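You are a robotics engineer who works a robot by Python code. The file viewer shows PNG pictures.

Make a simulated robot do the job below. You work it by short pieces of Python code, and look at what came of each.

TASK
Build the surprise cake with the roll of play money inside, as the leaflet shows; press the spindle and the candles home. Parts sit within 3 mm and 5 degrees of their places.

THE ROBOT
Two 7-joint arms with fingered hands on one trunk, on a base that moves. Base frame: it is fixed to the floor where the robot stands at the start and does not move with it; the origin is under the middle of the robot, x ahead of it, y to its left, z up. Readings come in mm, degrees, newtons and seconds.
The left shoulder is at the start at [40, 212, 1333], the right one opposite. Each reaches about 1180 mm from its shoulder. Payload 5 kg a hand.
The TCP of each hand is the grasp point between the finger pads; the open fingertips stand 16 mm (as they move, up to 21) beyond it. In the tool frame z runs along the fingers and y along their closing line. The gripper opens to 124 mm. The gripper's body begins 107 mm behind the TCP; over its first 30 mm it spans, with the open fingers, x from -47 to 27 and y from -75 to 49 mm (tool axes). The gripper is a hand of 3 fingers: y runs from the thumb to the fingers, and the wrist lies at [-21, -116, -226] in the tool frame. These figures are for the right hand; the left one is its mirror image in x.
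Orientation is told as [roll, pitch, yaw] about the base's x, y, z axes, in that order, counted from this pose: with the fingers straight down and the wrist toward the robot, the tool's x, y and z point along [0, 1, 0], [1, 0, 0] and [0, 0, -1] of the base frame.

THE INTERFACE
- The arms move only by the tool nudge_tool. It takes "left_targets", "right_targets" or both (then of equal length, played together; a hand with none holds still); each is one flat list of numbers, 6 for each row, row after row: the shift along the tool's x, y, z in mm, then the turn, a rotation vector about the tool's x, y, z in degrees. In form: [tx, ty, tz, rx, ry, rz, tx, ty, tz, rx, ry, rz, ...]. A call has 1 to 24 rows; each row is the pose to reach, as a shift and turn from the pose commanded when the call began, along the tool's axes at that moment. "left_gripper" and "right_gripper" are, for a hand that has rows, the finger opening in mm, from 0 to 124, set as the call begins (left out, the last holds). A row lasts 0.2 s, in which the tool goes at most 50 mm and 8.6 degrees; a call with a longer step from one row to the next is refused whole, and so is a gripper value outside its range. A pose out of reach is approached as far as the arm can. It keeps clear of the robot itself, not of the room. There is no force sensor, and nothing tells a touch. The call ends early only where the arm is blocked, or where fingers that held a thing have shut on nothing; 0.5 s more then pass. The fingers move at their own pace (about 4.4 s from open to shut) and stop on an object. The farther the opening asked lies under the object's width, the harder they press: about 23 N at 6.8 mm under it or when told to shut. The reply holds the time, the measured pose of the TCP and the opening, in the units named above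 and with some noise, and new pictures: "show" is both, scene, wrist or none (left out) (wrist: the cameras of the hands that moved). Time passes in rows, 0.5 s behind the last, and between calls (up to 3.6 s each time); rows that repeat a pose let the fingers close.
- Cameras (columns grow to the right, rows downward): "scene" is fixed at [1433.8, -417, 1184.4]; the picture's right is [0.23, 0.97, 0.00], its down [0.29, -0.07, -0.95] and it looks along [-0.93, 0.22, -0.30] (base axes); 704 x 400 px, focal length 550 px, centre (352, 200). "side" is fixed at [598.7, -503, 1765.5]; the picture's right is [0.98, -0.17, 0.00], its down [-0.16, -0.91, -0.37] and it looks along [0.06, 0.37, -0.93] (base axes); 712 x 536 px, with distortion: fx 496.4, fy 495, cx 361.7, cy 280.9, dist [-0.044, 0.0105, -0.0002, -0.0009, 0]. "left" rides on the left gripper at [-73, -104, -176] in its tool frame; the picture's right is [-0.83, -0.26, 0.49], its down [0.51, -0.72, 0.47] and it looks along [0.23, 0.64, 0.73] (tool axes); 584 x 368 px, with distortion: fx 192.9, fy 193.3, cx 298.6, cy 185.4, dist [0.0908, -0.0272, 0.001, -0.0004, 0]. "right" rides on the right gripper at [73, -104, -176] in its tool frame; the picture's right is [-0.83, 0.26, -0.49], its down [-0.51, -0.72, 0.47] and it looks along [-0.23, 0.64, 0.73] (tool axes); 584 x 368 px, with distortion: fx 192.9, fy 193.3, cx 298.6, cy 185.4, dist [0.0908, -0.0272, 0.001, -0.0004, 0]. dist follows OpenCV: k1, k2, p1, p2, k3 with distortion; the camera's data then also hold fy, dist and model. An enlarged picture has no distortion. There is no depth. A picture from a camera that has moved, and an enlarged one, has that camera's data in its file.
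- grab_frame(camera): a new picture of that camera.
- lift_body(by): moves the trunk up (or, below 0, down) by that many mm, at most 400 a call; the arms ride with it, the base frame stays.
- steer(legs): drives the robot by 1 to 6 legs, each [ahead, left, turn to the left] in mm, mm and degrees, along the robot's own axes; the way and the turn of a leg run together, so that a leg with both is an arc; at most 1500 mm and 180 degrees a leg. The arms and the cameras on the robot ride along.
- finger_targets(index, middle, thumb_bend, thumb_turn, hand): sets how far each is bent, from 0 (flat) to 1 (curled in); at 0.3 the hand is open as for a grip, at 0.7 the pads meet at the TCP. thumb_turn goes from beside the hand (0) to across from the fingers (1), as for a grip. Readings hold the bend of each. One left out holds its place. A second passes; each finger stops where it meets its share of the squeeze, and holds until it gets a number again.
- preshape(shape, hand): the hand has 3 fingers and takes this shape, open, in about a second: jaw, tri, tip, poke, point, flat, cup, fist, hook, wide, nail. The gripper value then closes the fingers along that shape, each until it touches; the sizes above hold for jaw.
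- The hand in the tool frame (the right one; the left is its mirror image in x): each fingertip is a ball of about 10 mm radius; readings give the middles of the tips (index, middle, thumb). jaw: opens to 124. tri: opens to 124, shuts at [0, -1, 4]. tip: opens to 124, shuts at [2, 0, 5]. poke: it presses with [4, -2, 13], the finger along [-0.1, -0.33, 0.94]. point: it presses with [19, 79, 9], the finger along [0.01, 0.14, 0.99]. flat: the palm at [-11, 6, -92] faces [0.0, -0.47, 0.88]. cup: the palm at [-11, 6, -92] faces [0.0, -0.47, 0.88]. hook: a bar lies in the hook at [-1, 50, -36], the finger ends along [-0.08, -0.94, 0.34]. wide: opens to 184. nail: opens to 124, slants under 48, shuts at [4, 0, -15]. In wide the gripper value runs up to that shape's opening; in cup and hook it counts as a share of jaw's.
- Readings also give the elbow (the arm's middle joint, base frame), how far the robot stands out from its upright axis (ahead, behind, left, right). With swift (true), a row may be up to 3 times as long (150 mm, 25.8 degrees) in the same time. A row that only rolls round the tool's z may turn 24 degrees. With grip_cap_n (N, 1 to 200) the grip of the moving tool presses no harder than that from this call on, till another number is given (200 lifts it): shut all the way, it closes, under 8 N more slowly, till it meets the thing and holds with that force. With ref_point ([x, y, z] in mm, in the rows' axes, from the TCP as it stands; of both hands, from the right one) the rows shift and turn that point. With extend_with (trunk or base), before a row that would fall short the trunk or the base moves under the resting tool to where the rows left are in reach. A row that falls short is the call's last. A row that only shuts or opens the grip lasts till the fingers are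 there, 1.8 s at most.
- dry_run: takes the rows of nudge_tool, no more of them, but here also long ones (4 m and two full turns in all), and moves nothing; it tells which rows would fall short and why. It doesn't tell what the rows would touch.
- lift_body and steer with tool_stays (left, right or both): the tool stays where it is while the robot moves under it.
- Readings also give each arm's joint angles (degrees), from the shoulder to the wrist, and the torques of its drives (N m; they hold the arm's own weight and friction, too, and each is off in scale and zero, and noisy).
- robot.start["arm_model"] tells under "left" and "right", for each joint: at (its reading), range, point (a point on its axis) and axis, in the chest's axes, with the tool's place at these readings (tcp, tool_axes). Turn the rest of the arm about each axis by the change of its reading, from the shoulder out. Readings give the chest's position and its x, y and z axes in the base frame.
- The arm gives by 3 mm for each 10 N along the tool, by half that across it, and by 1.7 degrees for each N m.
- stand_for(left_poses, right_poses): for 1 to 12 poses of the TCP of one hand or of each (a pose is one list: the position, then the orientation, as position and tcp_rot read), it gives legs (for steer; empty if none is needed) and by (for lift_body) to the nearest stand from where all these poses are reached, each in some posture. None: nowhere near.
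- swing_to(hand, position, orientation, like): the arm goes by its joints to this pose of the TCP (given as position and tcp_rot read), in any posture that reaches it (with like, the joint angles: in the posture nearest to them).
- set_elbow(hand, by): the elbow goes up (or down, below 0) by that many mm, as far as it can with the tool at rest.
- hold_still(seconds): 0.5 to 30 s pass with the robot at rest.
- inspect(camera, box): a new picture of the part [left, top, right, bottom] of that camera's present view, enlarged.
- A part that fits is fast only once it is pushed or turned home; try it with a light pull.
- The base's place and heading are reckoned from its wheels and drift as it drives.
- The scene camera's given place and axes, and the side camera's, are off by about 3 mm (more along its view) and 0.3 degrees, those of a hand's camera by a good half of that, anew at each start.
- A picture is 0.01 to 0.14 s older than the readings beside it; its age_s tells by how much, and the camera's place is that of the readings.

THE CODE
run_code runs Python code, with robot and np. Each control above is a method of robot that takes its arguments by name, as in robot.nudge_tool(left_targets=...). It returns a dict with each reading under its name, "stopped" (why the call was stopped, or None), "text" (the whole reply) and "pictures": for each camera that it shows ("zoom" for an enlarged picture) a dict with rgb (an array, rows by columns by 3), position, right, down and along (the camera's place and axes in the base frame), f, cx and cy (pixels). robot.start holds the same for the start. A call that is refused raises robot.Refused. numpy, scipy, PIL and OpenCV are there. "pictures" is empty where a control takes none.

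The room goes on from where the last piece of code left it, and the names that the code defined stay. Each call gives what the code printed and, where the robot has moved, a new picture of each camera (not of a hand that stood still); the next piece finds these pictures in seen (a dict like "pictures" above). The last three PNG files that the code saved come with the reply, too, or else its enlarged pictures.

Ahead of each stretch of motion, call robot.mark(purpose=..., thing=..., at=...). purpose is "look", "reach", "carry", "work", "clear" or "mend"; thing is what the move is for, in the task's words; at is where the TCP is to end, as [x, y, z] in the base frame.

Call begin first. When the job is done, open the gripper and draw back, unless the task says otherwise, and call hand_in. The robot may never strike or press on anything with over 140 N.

Request:
begin()

```text
The code runs in /workdir/runs/start0.
t: 0.0
left_position: [695.7, 121.3, 1110.5]
left_tcp_rot: [0.0, 0.0, 0.0]
left_width: 123.8
left_shape: jaw
left_bend: [0.3, 0.3, 0.3, 0.97]
left_fingertips: [[-9.0, 71.5, 4.0], [15.7, 71.0, 5.1], [-0.2, -71.0, 1.4]]
left_joint angles: [51.7, -4.1, -6.0, 116.7, -4.7, -115.2, 3.9]
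left_joint torques: [47.7, -3.28, -2.97, 15.34, -0.4, 2.06, 0.4]
left_elbow: [342.0, 174.5, 961.8]
right_position: [706.3, -431.9, 1024.8]
right_tcp_rot: [0.0, -0.1, 0.0]
right_width: 123.9
right_shape: jaw
right_bend: [0.3, 0.3, 0.3, 0.97]
right_fingertips: [[9.1, 71.0, 3.9], [-16.4, 71.4, 5.1], [0.4, -71.8, 1.4]]
right_joint angles: [49.2, 62.1, -26.8, 106.9, -127.7, 71.9, -151.2]
right_joint torques: [27.21, 23.78, 16.54, 6.04, -0.52, -1.03, 0.12]
right_elbow: [196.3, -625.8, 1152.0]
trunk travel left (down, up): [-517.0, 46.0]
robot x, y, heading: [0.5, 1.2, 0.0]
stands out: [801.0, 260.0, 282.0, 721.0]
chest position: [20.7, 0.3, 1338.9]
chest axes: [[0.9578, 0.0, -0.2873], [0.0, 1.0, 0.0], [0.2873, 0.0, 0.9578]]
at 0 s; pictures: scene, right, left, side
```

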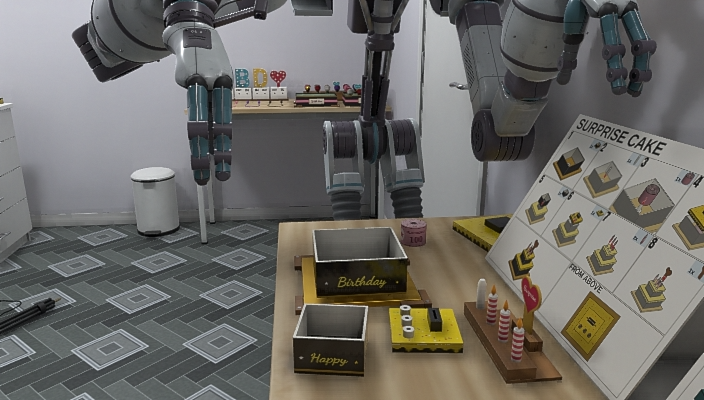

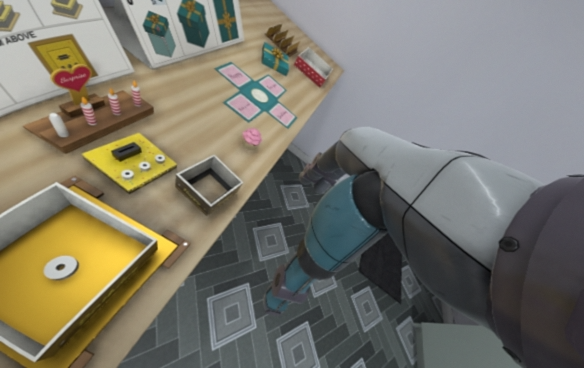

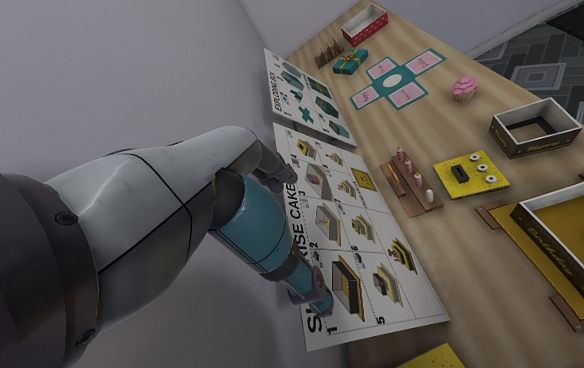

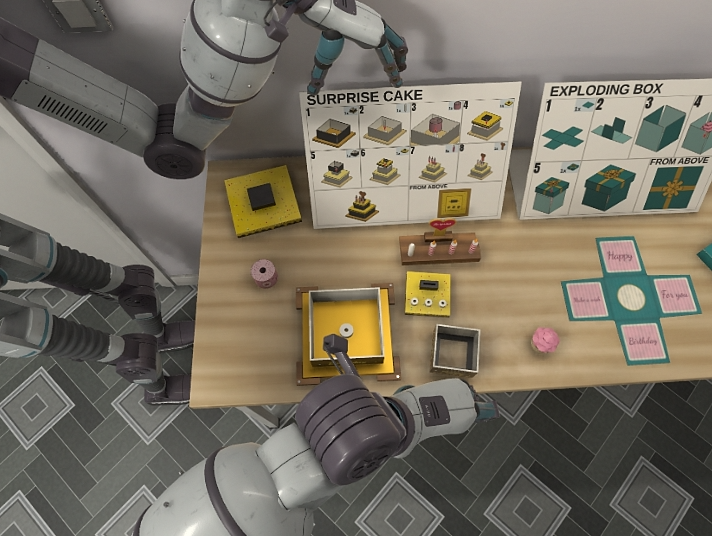

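```python
from PIL import Image
import cv2
def save(p,name):
    Image.fromarray(np.asarray(p['rgb']).astype(np.uint8)).save(name)
r=robot.inspect(camera='side',box=[298,78,418,168]); save(r['pictures']['zoom'],'a.png')
print({k:(v if k!='rgb' else v.shape) for k,v in r['pictures']['zoom'].items()})
r=robot.inspect(camera='side',box=[405,78,525,168]); save(r['pictures']['zoom'],'b.png')
r=robot.inspect(camera='side',box=[298,138,418,228]); save(r['pictures']['zoom'],'c.png')
print(robot.start.keys())
print(robot.start['arm_model'])
```

```text
{'position': array([ 598.7, -503. , 1765.5]), 'right': array([ 0.9848, -0.1735,  0.    ]), 'down': array([-0.1609, -0.9132, -0.3744]), 'along': array([ 0.0649,  0.3687, -0.9273]), 'f': 2920.6, 'cx': 377.4, 'cy': 1206.5, 'age_s': 0.072, 'rgb': (539, 712, 3)}
dict_keys(['stopped', 'text', 't', 'left_position', 'left_tcp_rot', 'left_width', 'left_shape', 'left_bend', 'left_fingertips', 'left_joint angles', 'left_joint torques', 'left_elbow', 'right_position', 'right_tcp_rot', 'right_width', 'right_shape', 'right_bend', 'right_fingertips', 'right_joint angles', 'right_joint torques', 'right_elbow', 'trunk travel left (down, up)', 'robot x, y, heading', 'stands out', 'chest position', 'chest axes', 'pictures', 'arm_model'])
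{'left': {'at': [51.74, -4.09, -5.99, 116.73, -4.72, -115.17, 3.86], 'range': [[-66.0, 170.0], [-23.0, 147.0], [-147.0, 147.0], [2.0, 144.0], [-164.0, 164.0], [-115.0, 115.0], [-172.0, 172.0]], 'point': [[20.0, 127.9, 0.0], [20.0, 211.7, 0.0], [132.4, 201.5, -88.6], [416.6, 173.8, -267.3], [478.8, 161.3, -136.0], [536.6, 143.0, 158.1], [580.9, 143.0, 125.5]], 'axis': [[0.0, -1.0, 0.0], [0.6192, 0.0, 0.7852], [-0.7832, 0.0714, 0.6176], [-0.1204, -0.992, -0.038], [-0.1925, 0.0609, -0.9794], [-0.0398, -0.9977, -0.0542], [-0.8056, -0.0001, 0.5925]], 'slides': [False, False, False, False, False, False, False], 'tcp': [712.2, 121.6, -24.7], 'tool_axes': [[-0.0001, 1.0, 0.0], [0.958, 0.0001, 0.2868], [0.2868, 0.0, -0.958]]}, 'right': {'at': [49.23, 62.14, -26.76, 106.89, -127.72, 71.88, -151.17], 'range': [[-66.0, 170.0], [-23.0, 147.0], [-147.0, 147.0], [2.0, 144.0], [-164.0, 164.0], [-115.0, 115.0], [-172.0, 172.0]], 'point': [[20.0, -128.0, 0.0], [20.0, -211.7, 0.0], [70.8, -338.6, -43.8], [221.1, -627.1, -131.0], [347.5, -590.6, -68.4], [570.8, -453.0, 77.8], [615.2, -453.0, 45.3]], 'axis': [[0.0, -1.0, 0.0], [-0.653, 0.0, -0.7573], [0.3539, -0.8841, -0.3052], [-0.3037, -0.4172, 0.8565], [0.7436, 0.4582, 0.4869], [-0.2853, 0.8761, -0.3887], [0.8059, -0.0002, -0.592]], 'slides': [False, False, False, False, False, False, False], 'tcp': [746.5, -431.7, -104.9], 'tool_axes': [[0.0002, 1.0, -0.0002], [0.9578, -0.0001, 0.2874], [0.2874, -0.0002, -0.9578]]}}
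at 0 s; pictures: a.png, b.png, c.png
```

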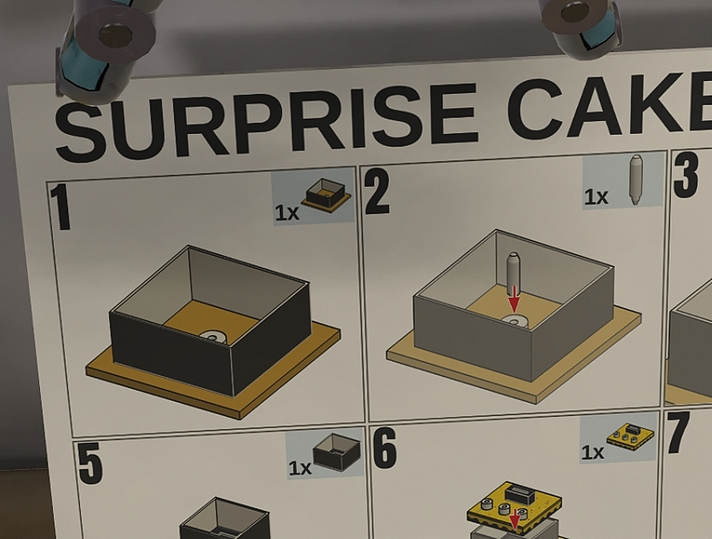

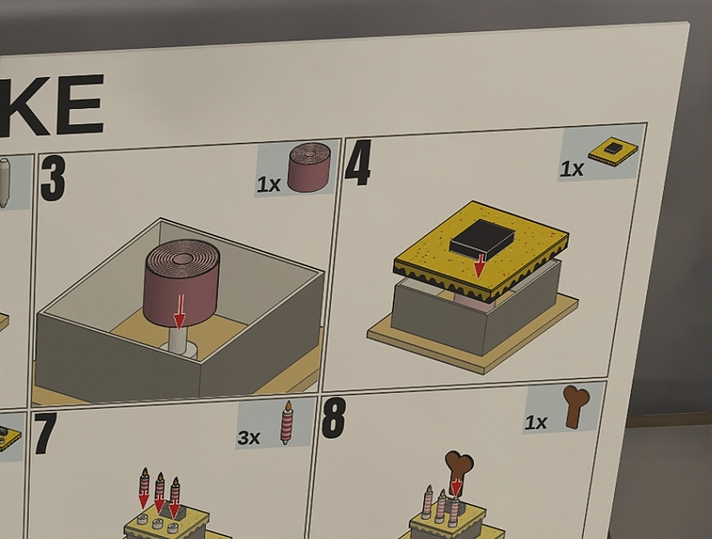

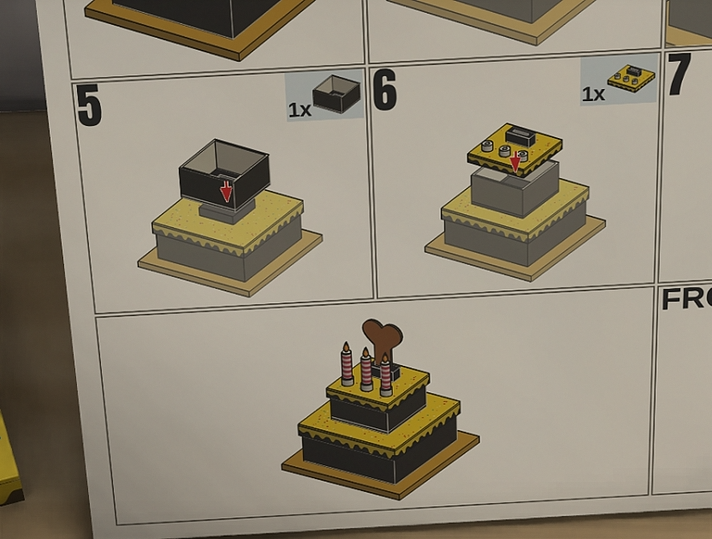

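```python
Z={}
def zoom(cam,box,name):
    r=robot.inspect(camera=cam,box=box); p=r['pictures']['zoom']; Z[name]=p; save(p,name+'.png'); return p
zoom('side',[405,138,525,228],'a')
zoom('side',[385,205,505,325],'s_rack')
zoom('side',[285,275,415,395],'s_base')
```

```text
at 0 s; pictures: a.png, s_rack.png, s_base.png
```

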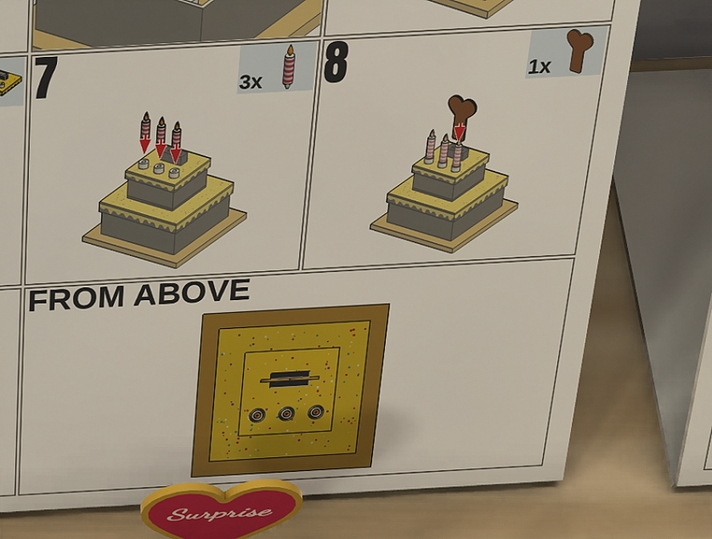

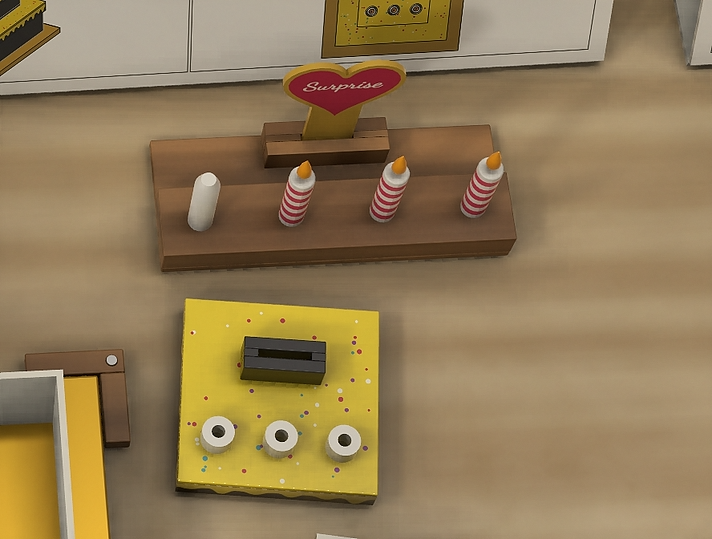

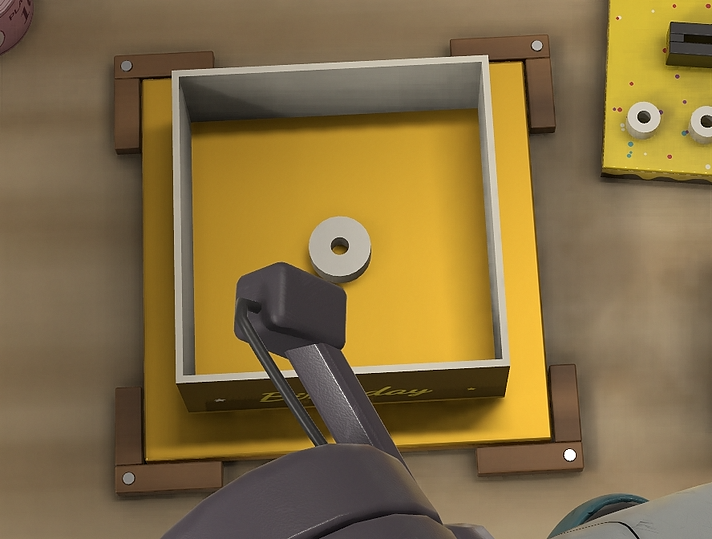

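```python
zoom('side',[205,160,325,250],'s_lid')
zoom('side',[205,230,325,320],'s_roll')
zoom('side',[395,300,515,390],'s_tier')
```

```text
at 0 s; pictures: s_lid.png, s_roll.png, s_tier.png
```

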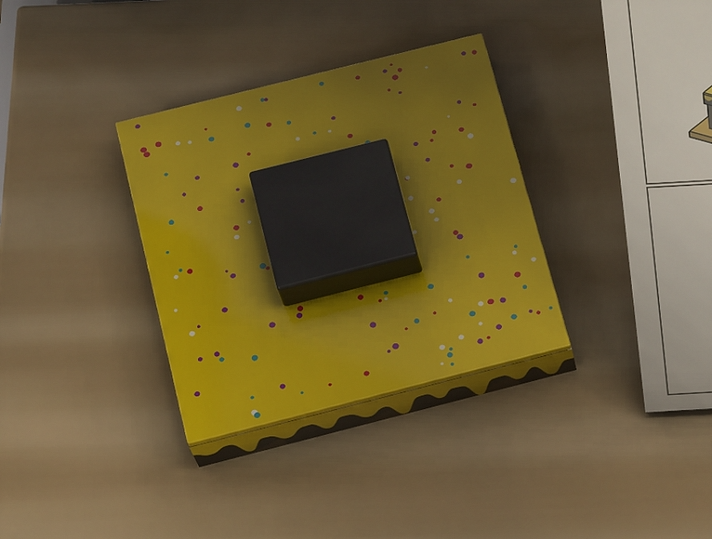

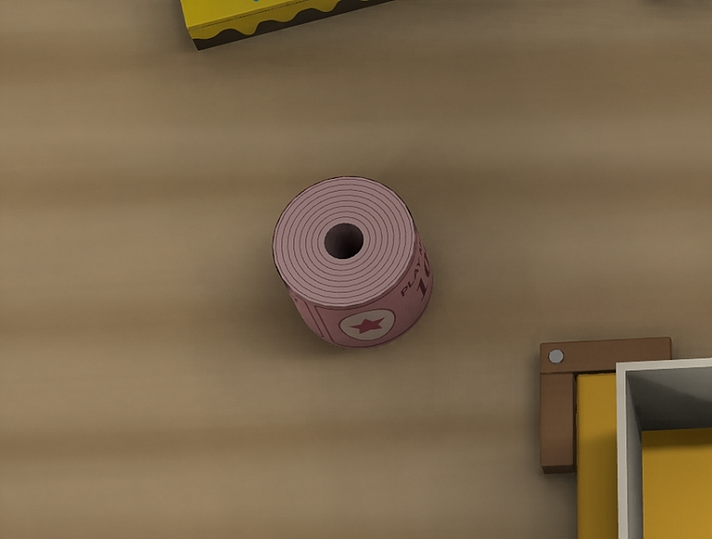

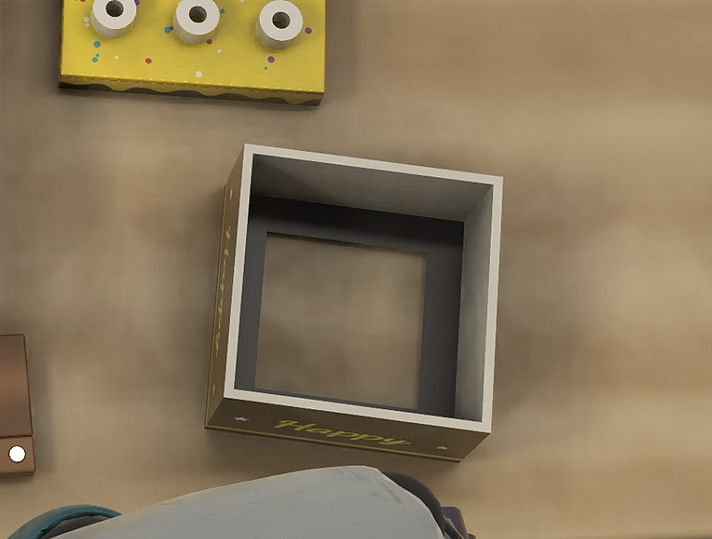

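```python
zoom('scene',[280,205,440,315],'c_base')
zoom('scene',[280,290,480,390],'c_tier')
zoom('scene',[445,265,575,390],'c_rack')
```

```text
at 0 s; pictures: c_base.png, c_tier.png, c_rack.png
```

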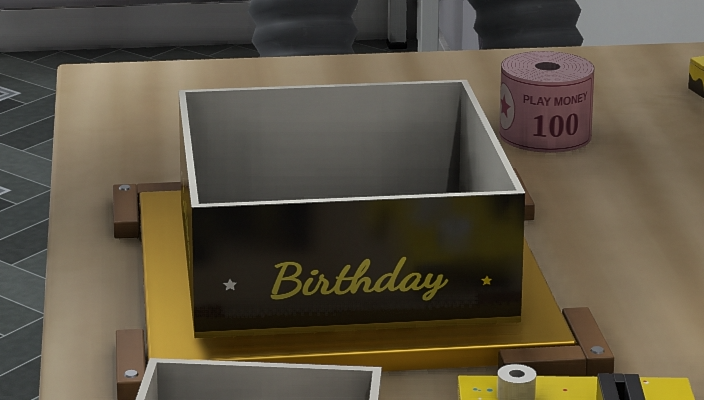

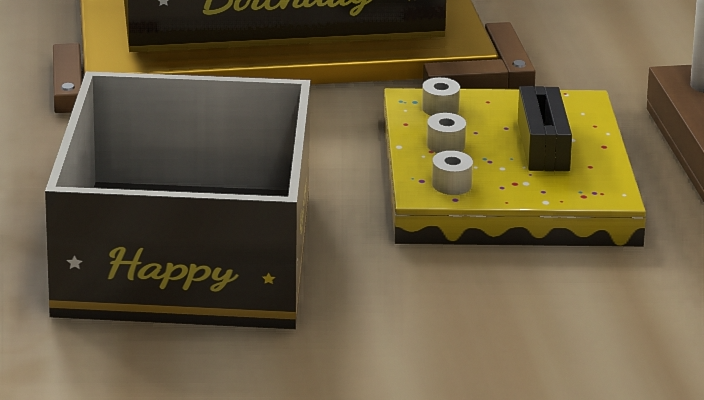

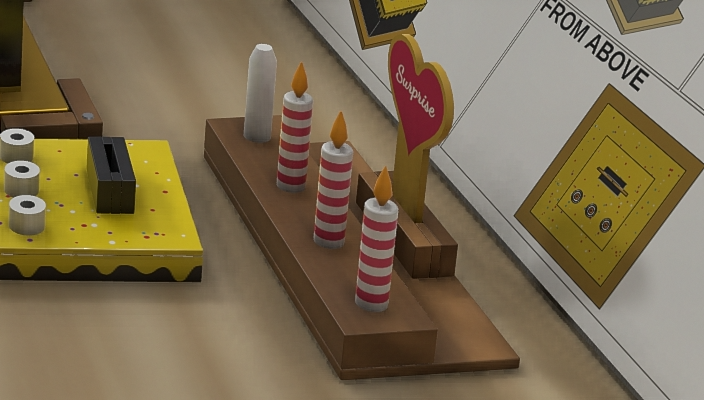

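```python
def ray(p,u,v):
    if isinstance(p,str): p=Z[p]
    if 'dist' in p and p['dist'] is not None:
        K=np.array([[p['f'],0,p['cx']],[0,p.get('fy',p['f']),p['cy']],[0,0,1]],float)
        xy=cv2.undistortPoints(np.array([[[u,v]]],float),K,np.array(p['dist'],float))[0,0]
    else:
        xy=np.array([(u-p['cx'])/p['f'],(v-p['cy'])/p['f']])
    d=np.array(p['along'])+xy[0]*np.array(p['right'])+xy[1]*np.array(p['down'])
    return np.array(p['position'],float),d/np.linalg.norm(d)
def tri(*obs):
    A=np.zeros((3,3));b=np.zeros(3);R=[]
    for o in obs:
        c,d=ray(*o);M=np.eye(3)-np.outer(d,d);A+=M;b+=M@c;R.append((c,d))
    x=np.linalg.solve(A,b)
    return x,[round(float(np.linalg.norm(np.cross(x-c,d))),1) for c,d in R]
def onz(p,u,v,z):
    c,d=ray(p,u,v);return c+d*(z-c[2])/d[2]
def proj(p,X):
    if isinstance(p,str): p=Z[p]
    X=np.atleast_2d(np.array(X,float))-np.array(p['position'])
    c=np.stack([X@np.array(p['right']),X@np.array(p['down']),X@np.array(p['along'])],1)
    if 'dist' in p and p['dist'] is not None:
        K=np.array([[p['f'],0,p['cx']],[0,p.get('fy',p['f']),p['cy']],[0,0,1]],float)
        return cv2.projectPoints(c,np.zeros(3),np.zeros(3),K,np.array(p['dist'],float))[0][:,0]
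    return np.stack([p['cx']+p['f']*c[:,0]/c[:,2],p['cy']+p['f']*c[:,1]/c[:,2]],1)
np.set_printoptions(precision=1,suppress=True,linewidth=150)
pts={
'base_-x-y':[('s_base',177,383),('c_base',179,91)],
'base_-x+y':[('s_base',172,71),('c_base',467,80)],
'base_+x+y':[('s_base',489,55),('c_base',525,192)],
'base_+x-y':[('s_base',510,366),('c_base',191,208)],
'roll':[('s_roll',344,240),('c_base',547,66)],
'tier_-x-y':[('s_tier',224,397),('c_tier',85,72)],
'tier_-x+y':[('s_tier',245,144),('c_tier',311,80)],
'tier_+x+y':[('s_tier',503,177),('c_tier',297,202)],
'tier_+x-y':[('s_tier',491,432),('c_tier',46,191)],
'sock1':[('s_rack',218,431),('c_tier',441,86)],
'sock2':[('s_rack',281,436),('c_tier',446,122)],
'sock3':[('s_rack',345,440),('c_tier',452,160)],
'spindle':[('s_rack',208,179),('c_rack',263,47)],
'c1':[('s_rack',307,161),('c_rack',301,62)],
'c2':[('s_rack',403,156),('c_rack',341,111)],
'c3':[('s_rack',499,152),('c_rack',386,165)],
'pin1':[('s_base',128,478),('c_base',124,187)],
'pin2':[('s_base',570,455),('c_base',131,374)],
'pin3':[('s_base',537,45),('c_base',598,350)],
'slid-x-y':[('s_rack',176,482),('c_tier',385,88)],
'slid-x+y':[('s_rack',186,298),('c_tier',607,91)],
'slid+x+y':[('s_rack',379,311),('c_tier',646,211)],
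'slid+x-y':[('s_rack',377,495),('c_tier',396,209)],
}
for k,o in pts.items(): print(k,*tri(*o))
print({k:(v if k!='rgb' else v.shape) for k,v in robot.start['pictures']['right'].items()})
```

```text
base_-x-y [ 539.4 -276.4  844.1] [2.8, 2.8]
base_-x+y [ 556.4 -136.4  843.5] [2.7, 2.7]
base_+x+y [ 696.7 -154.5  845.3] [2.3, 2.3]
base_+x-y [ 678.8 -294.4  845. ] [2.3, 2.3]
roll [466.3 -61.6 812.8] [2.4, 2.4]
tier_-x-y [ 768.  -326.   825.7] [2.0, 2.0]
tier_-x+y [ 794.6 -243.3  825.6] [2.4, 2.4]
tier_+x+y [ 876.7 -270.   826. ] [2.0, 2.0]
tier_+x-y [ 850.2 -352.1  826.3] [2.0, 2.0]
sock1 [ 766.1 -180.2  799.9] [2.1, 2.1]
sock2 [ 794.2 -187.7  800. ] [2.1, 2.1]
sock3 [ 822.8 -195.1  800.7] [2.0, 2.0]
spindle [781.4 -70.7 838.8] [1.9, 1.9]
c1 [825.5 -76.2 853.1] [1.9, 1.9]
c2 [869.5 -81.6 853.4] [1.9, 1.9]
c3 [913.5 -87.4 854.2] [2.1, 2.1]
pin1 [ 508.3 -300.3  783.4] [2.6, 2.6]
pin2 [ 702.6 -324.7  784.4] [2.3, 2.3]
pin3 [ 726.7 -130.4  783.6] [2.2, 2.2]
slid-x-y [ 743.4 -197.3  789. ] [2.6, 2.6]
slid-x+y [ 767.3 -107.6  789. ] [2.1, 2.1]
slid+x+y [ 856.8 -130.7  789.9] [2.0, 2.0]
slid+x-y [ 833.6 -220.4  789.8] [2.1, 2.1]
{'position': array([ 601.4, -360. , 1200.9]), 'right': array([ 0.3, -0.8,  0.5]), 'down': array([-0.7, -0.5, -0.5]), 'along': array([ 0.6, -0.2, -0.7]), 'f': 192.9, 'cx': 298.6, 'cy': 185.4, 'fy': 193.3, 'dist': array([ 0.1, -0. ,  0. , -0. ,  0. ]), 'model': 'radial', 'age_s': 0.088, 'rgb': (368, 584, 3)}
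at 0 s; pictures: none, as the robot has not moved
```

```python
zoom('scene',[150,70,270,195],'c_hand')
zoom('side',[295,10,425,105],'s_lhand')
zoom('right',[240,120,440,330],'r_hand')
```

```text
at 0 s; pictures: c_hand.png, s_lhand.png, r_hand.png
```

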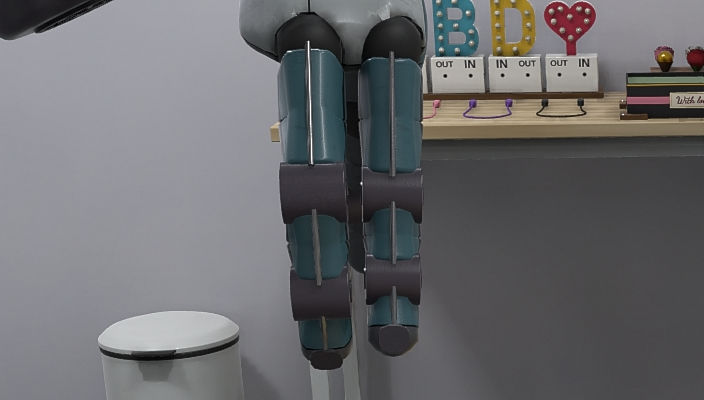

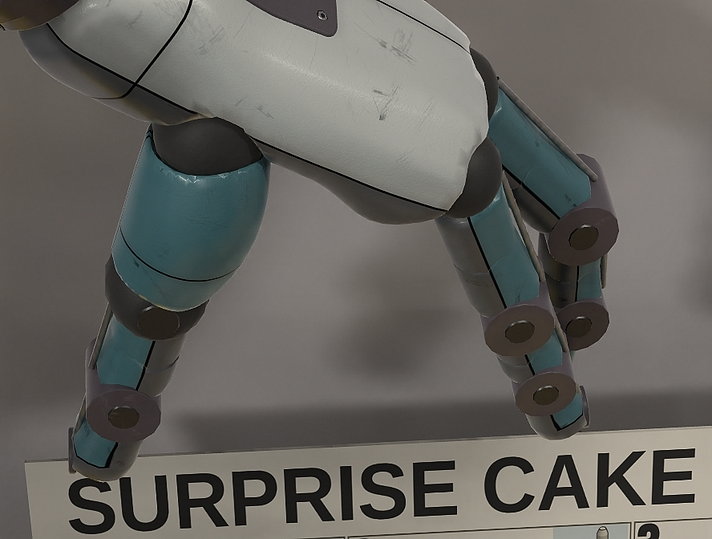

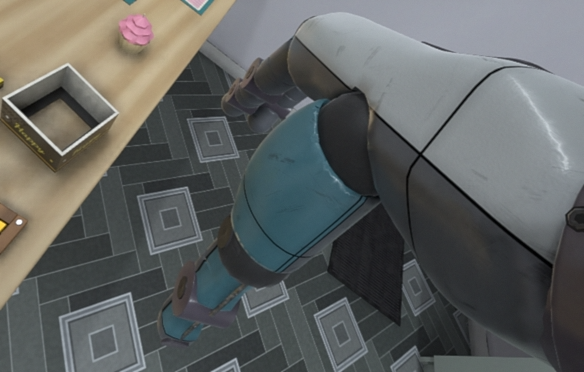

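```python
zoom('right',[10,50,190,200],'r_rack')
zoom('right',[0,165,260,368],'r_base')
zoom('left',[370,130,520,230],'l_rack')
```

```text
at 0 s; pictures: r_rack.png, r_base.png, l_rack.png
```

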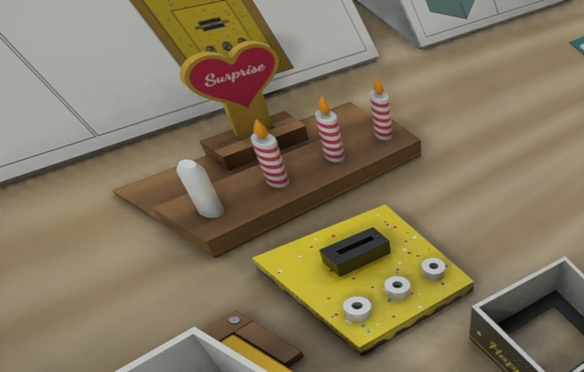

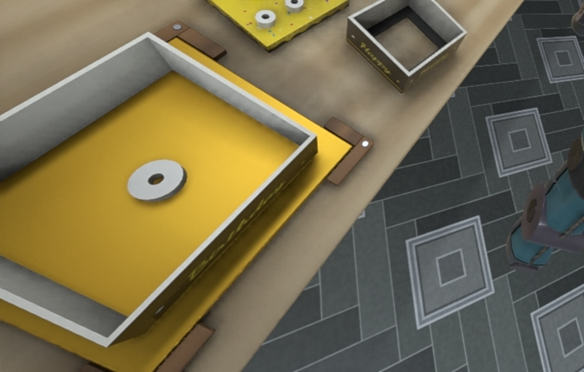

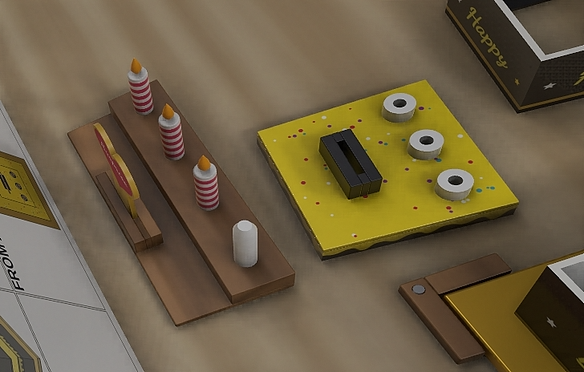

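```python
from scipy.spatial.transform import Rotation as Rot
from scipy.optimize import least_squares
np.set_printoptions(precision=2,suppress=True,linewidth=150)
add={'r_rack':{'sock1':(357,306),'sock2':(398,285),'sock3':(434,265),'pin3':(234,320),'slid-x+y':(253,256),'slid+x+y':(386,205),'slid+x-y':(474,283),'slid-x-y':(360,348),'spindle':(186,163),'c1':(256,120),'c2':(322,96),'c3':(378,79),'base_+x+y':(194,327),'tier_-x+y':(472,307),'tier_+x+y':(565,257)},
'r_base':{'bsock':(156,179),'pin3':(177,27),'pin2':(365,143),'base_+x+y':(149,32),'base_+x-y':(317,136),'base_-x-y':(107,346)},
'l_rack':{'sock1':(455,180),'sock2':(426,140),'sock3':(400,103),'pin3':(418,289),'slid-x+y':(323,253),'slid+x+y':(257,131),'slid+x-y':(426,80),'slid-x-y':(519,203),'c1':(204,155),'c2':(166,103),'c3':(135,58),'spindle':(244,225)},
's_base':{'bsock':(340,245)}}
for im,d in add.items():
    for k,(u,v) in d.items(): pts.setdefault(k,[]).append((im,u,v))
CAMOF={'s':'side','c':'scene','r':'right','l':'left'}
for k in Z: Z[k]['cam']=CAMOF.get(k[0],'side')
CAMS=['side','scene','right','left']
CORR={c:np.zeros(6) for c in CAMS}   # shift (camera axes, mm), rotvec (camera axes, deg)
def cor(p,corr=None):
    if isinstance(p,str): p=Z[p]
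    c=(corr or CORR)[p['cam']]
    R=np.stack([p['right'],p['down'],p['along']],1)
    U,_,Vt=np.linalg.svd(R);R=U@Vt
    R2=R@Rot.from_rotvec(np.radians(c[3:])).as_matrix()
    q=dict(p);q['position']=np.array(p['position'])+R@c[:3];q['right'],q['down'],q['along']=R2.T
    return q
SIG={'side':[2,2,4,.2,.2,.2],'scene':[2,2,4,.2,.2,.2],'right':[1.1,1.1,2,.11,.11,.11],'left':[1.1,1.1,2,.11,.11,.11]}
names=list(pts)
x0=np.concatenate([np.zeros(24)]+[tri(*pts[k])[0] for k in names])
def res(x):
    corr={c:x[6*i:6*i+6] for i,c in enumerate(CAMS)}
    out=[corr[c]/np.array(SIG[c]) for c in CAMS]
    P={k:cor(k,corr) for k in Z}
    for j,k in enumerate(names):
        X=x[24+3*j:27+3*j]
        for im,u,v in pts[k]: out.append((proj(P[im],X)[0]-[u,v])/1.0)
    return np.concatenate(out)
s=least_squares(res,x0,loss='soft_l1')
CORR={c:s.x[6*i:6*i+6] for i,c in enumerate(CAMS)}
print(CORR, np.sqrt(np.mean(s.fun**2)))
PT={k:s.x[24+3*j:27+3*j] for j,k in enumerate(names)}
for k in names: print(k,PT[k],len(pts[k]))
```

```text
{'side': array([-0.28,  0.2 , -0.87,  0.03, -0.01,  0.02]), 'scene': array([-2.98, -0.11,  0.81,  0.14, -0.19, -0.15]), 'right': array([-0.71,  0.22,  0.15, -0.05, -0.01, -0.03]), 'left': array([-0.51, -0.56,  0.4 ,  0.05, -0.05, -0.16])} 0.5213788484690851
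base_-x-y [ 539.   -279.77  847.41] 3
base_-x+y [ 555.71 -140.27  847.46] 2
base_+x+y [ 695.21 -157.84  848.58] 4
base_+x-y [ 677.88 -297.31  847.82] 3
roll [466.03 -65.94 817.48] 2
tier_-x-y [ 767.01 -328.52  828.34] 2
tier_-x+y [ 793.28 -246.16  828.45] 3
tier_+x+y [ 875.25 -272.51  828.55] 3
tier_+x-y [ 849.14 -354.49  828.66] 2
sock1 [ 764.77 -183.27  803.29] 4
sock2 [ 793.02 -190.65  803.26] 4
sock3 [ 821.3  -197.85  803.71] 4
spindle [779.93 -73.95 842.65] 4
c1 [823.67 -79.64 856.65] 4
c2 [867.86 -84.88 856.9 ] 4
c3 [911.41 -90.53 857.07] 4
pin1 [ 508.   -303.47  786.88] 2
pin2 [ 701.81 -327.35  787.37] 3
pin3 [ 725.34 -133.8   787.38] 5
slid-x-y [ 742.43 -200.32  792.45] 4
slid-x+y [ 765.83 -110.9   792.59] 4
slid+x+y [ 855.17 -133.83  793.18] 4
slid+x-y [ 831.95 -223.22  792.62] 4
bsock [ 617.15 -216.56  793.56] 2
at 0 s; pictures: none, as the robot has not moved
```

```python
def zoom(cam,box,name,write=True):
    r=robot.inspect(camera=cam,box=[float(b) for b in box]); p=r['pictures']['zoom']; p['cam']=cam; Z[name]=p
    if write: save(p,name+'.png')
    return p
def montage(ims,name,cols=None,scale=1):
    ims=[np.asarray(Z[i]['rgb'] if isinstance(i,str) else i).astype(np.uint8) for i in ims]
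    cols=cols or len(ims);h=max(i.shape[0] for i in ims);w=max(i.shape[1] for i in ims)
    rows=(len(ims)+cols-1)//cols
    M=np.zeros((rows*h,cols*w,3),np.uint8)
    for k,i in enumerate(ims): M[(k//cols)*h:(k//cols)*h+i.shape[0],(k%cols)*w:(k%cols)*w+i.shape[1]]=i
    if scale!=1: M=cv2.resize(M,None,fx=scale,fy=scale,interpolation=cv2.INTER_AREA if scale<1 else cv2.INTER_CUBIC)
    Image.fromarray(M).save(name+'.png')
zoom('side',[394,101,416,117],'i1',0);zoom('side',[443,141,465,157],'i2',0);zoom('side',[491,139,513,155],'i3',0);zoom('side',[430,185,480,222],'i4',0)
montage(['i1','i2','i3','i4'],'m1',2)
zoom('scene',[460,270,545,330],'c_pegs1',0);zoom('scene',[480,310,565,385],'c_pegs2',0);zoom('scene',[440,205,520,255],'c_lid',0);zoom('side',[340,183,390,225],'i5',0)
montage(['c_pegs1','c_pegs2','c_lid','i5'],'m2',2)
```

```text
at 0 s; pictures: m1.png, m2.png
```

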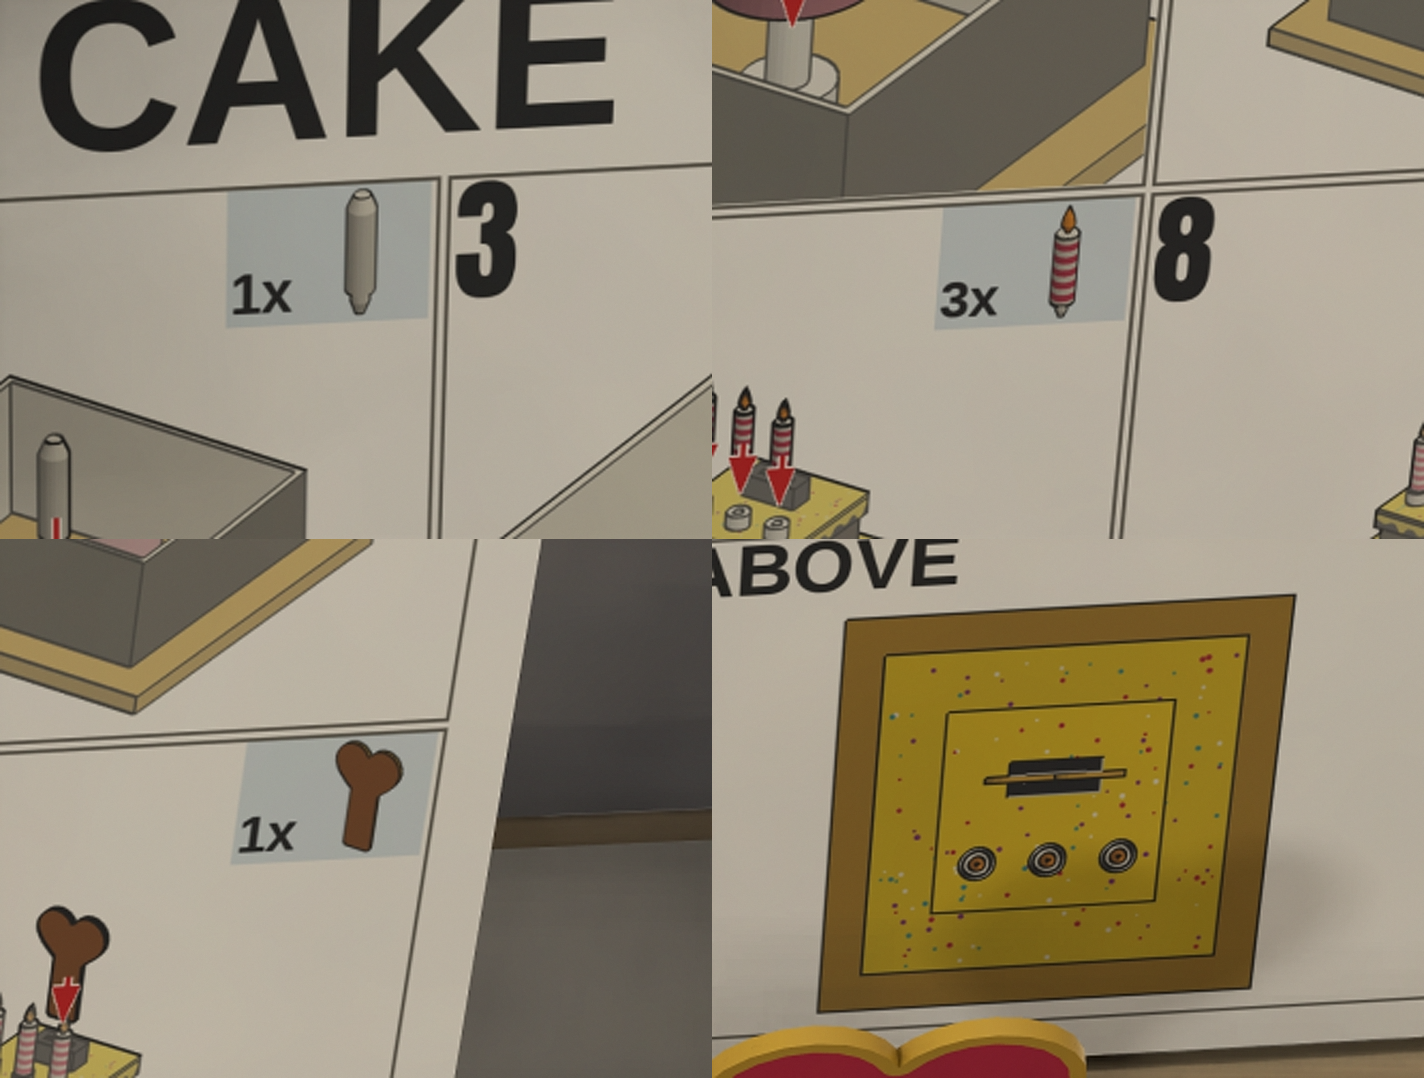

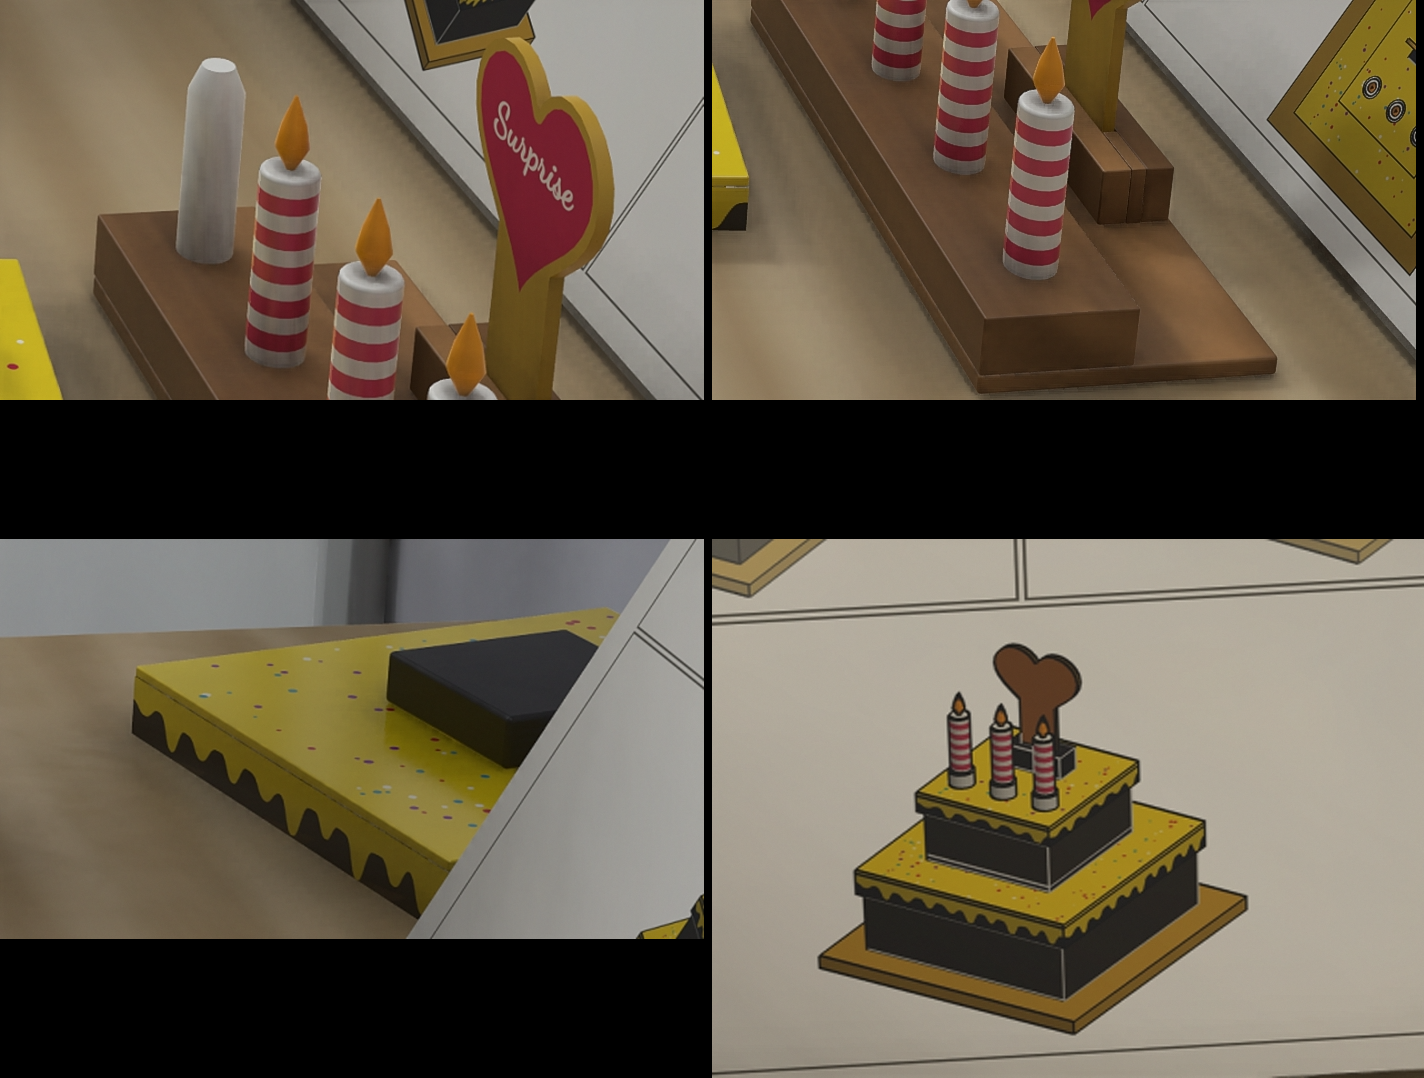

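```python
def T(*obs): return tri(*[(cor(o[0]),o[1],o[2]) for o in obs])
def OZ(im,u,v,z): return onz(cor(im),u,v,z)
def vert(im,u,v,xy):
    c,d=ray(cor(im),u,v); t=(np.array(xy[:2])-c[:2])@d[:2]/(d[:2]@d[:2]); return c+t*d
print('lid -x-y top',T(('s_lid',188,442),('c_lid',136,667-539)))
print('lid -x-y bot',T(('s_lid',198,467),('c_lid',132,733-539)))
print('lid -x+y top',T(('s_lid',116,123),('c_lid',607,607-539)))
print('boss -x-y',T(('s_lid',279,289),('c_lid',390,652-539)))
print('boss -x+y',T(('s_lid',250,172),('c_lid',566,630-539)))
print('boss +x-y',T(('s_lid',418,254),('c_lid',508,722-539)))
print('boss -x-y bot',T(('s_lid',284,307),('c_lid',387,694-539)))
for uv in [(188,442),(116,123),(482,33),(571,345)]: print(OZ('s_lid',*uv,797))
for uv in [(279,289),(250,172),(387,139),(418,254)]: print(OZ('s_lid',*uv,809))
print('tier bot',vert('c_tier',50,316,PT['tier_+x-y']),vert('c_tier',296,328,PT['tier_+x+y']))
print('slid bot',vert('c_tier',395,244,PT['slid+x-y']),vert('c_tier',644,246,PT['slid+x+y']))
print('base floor',vert('c_base',196,337,PT['base_+x-y']),vert('c_base',521,321,PT['base_+x+y']))
print('spindle',vert('c_pegs1',218,65,PT['spindle']),vert('c_pegs1',187,94,PT['spindle']),vert('c_pegs1',245,96,PT['spindle']),vert('c_pegs1',177,248,PT['spindle']),vert('c_pegs1',234,251,PT['spindle']))
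print('c1',vert('c_pegs1',296,96,PT['c1']),vert('c_pegs1',259,175,PT['c1']),vert('c_pegs1',320,177,PT['c1']),vert('c_pegs1',245,350,PT['c1']),vert('c_pegs1',306,353,PT['c1']))
print('roll',vert('c_base',501,67,PT['roll']),vert('c_base',594,67,PT['roll']),vert('c_base',535,66,PT['roll']),vert('c_base',560,66,PT['roll']),vert('c_base',500,135,PT['roll']))
print('bsock',OZ('s_base',309,246,793.5),OZ('s_base',371,246,793.5),OZ('s_base',331,246,793.5),OZ('s_base',349,246,793.5))
print('tier hole',[OZ('s_tier',*uv,781) for uv in [(267,232),(427,253),(419,409),(256,388)]])
print('leaflet bottom',OZ('s_lid',645,412,779),OZ('s_rack',607,61,779))
Z['scene0']=dict(robot.start['pictures']['scene'],cam='scene');Z['side0']=dict(robot.start['pictures']['side'],cam='side')
print('leaflet top',T(('side0',300,92),('scene0',581,114)))
print('slot',T(('s_rack',244,337),('c_tier',561,86)),T(('s_rack',326,342),('c_tier',572,135)),T(('s_rack',325,371),('c_tier',528,135)),T(('s_rack',242,366),('c_tier',519,86)))
```

```text
lid -x-y top (array([414.08,  40.83, 795.45]), [0.1, 0.1])
lid -x-y bot (array([413.41,  40.7 , 776.42]), [0.3, 0.3])
lid -x+y top (array([397.7 , 186.29, 795.4 ]), [0.4, 0.4])
boss -x-y (array([455.65,  91.83, 809.66]), [0.3, 0.3])
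boss -x+y (array([449.4 , 145.01, 809.45]), [0.2, 0.2])
boss +x-y (array([508.57,  97.73, 809.19]), [0.1, 0.1])
boss -x-y bot (array([455.12,  91.68, 797.77]), [0.8, 0.8])
[414.39  40.08 797.  ]
[397.95 184.63 797.  ]
[543.36 201.39 797.  ]
[559.95  56.05 797.  ]
[455.5   91.95 809.  ]
[449.3  145.12 809.  ]
[502.42 150.75 809.  ]
[508.57  97.96 809.  ]
tier bot [ 849.13 -354.63  778.95] [ 875.26 -272.48  778.83]
slid bot [ 831.98 -223.14  777.77] [ 855.29 -133.58  778.43]
base floor [ 678.04 -296.34  788.48] [ 695.3  -157.6   788.52]
spindle [779.85 -74.1  842.16] [777.1  -79.4  834.61] [782.75 -68.73 835.65] [777.27 -79.06 797.72] [782.92 -68.42 798.66]
c1 [823.7  -79.59 856.37] [820.87 -84.76 837.92] [826.69 -74.35 839.18] [820.93 -84.64 797.87] [826.86 -74.05 799.12]
roll [457.98 -89.7  815.91] [475.2  -42.65 818.14] [463.76 -72.26 817.1 ] [468.39 -59.61 817.7 ] [458.15 -89.16 776.21]
bsock [ 603.15 -214.54  793.5 ] [ 630.95 -219.45  793.5 ] [ 613.01 -216.28  793.5 ] [ 621.08 -217.71  793.5 ]
tier hole [array([ 803.38, -265.73,  781.  ]), array([ 856.27, -282.68,  781.  ]), array([ 839.85, -335.05,  781.  ]), array([ 786.98, -318.4 ,  781.  ])]
leaflet bottom [583.23  32.76 779.  ] [1005.78  -14.63  779.  ]
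leaflet top (array([ 601.84,  180.81, 1044.05]), [0.3, 0.3])
slot (array([ 785.83, -140.87,  808.87]), [0.7, 0.7]) (array([ 822.81, -150.67,  808.98]), [0.1, 0.1]) (array([ 818.72, -165.87,  809.08]), [0.9, 0.9]) (array([ 781.51, -156.02,  808.86]), [0.3, 0.3])
at 0 s; pictures: none, as the robot has not moved
```

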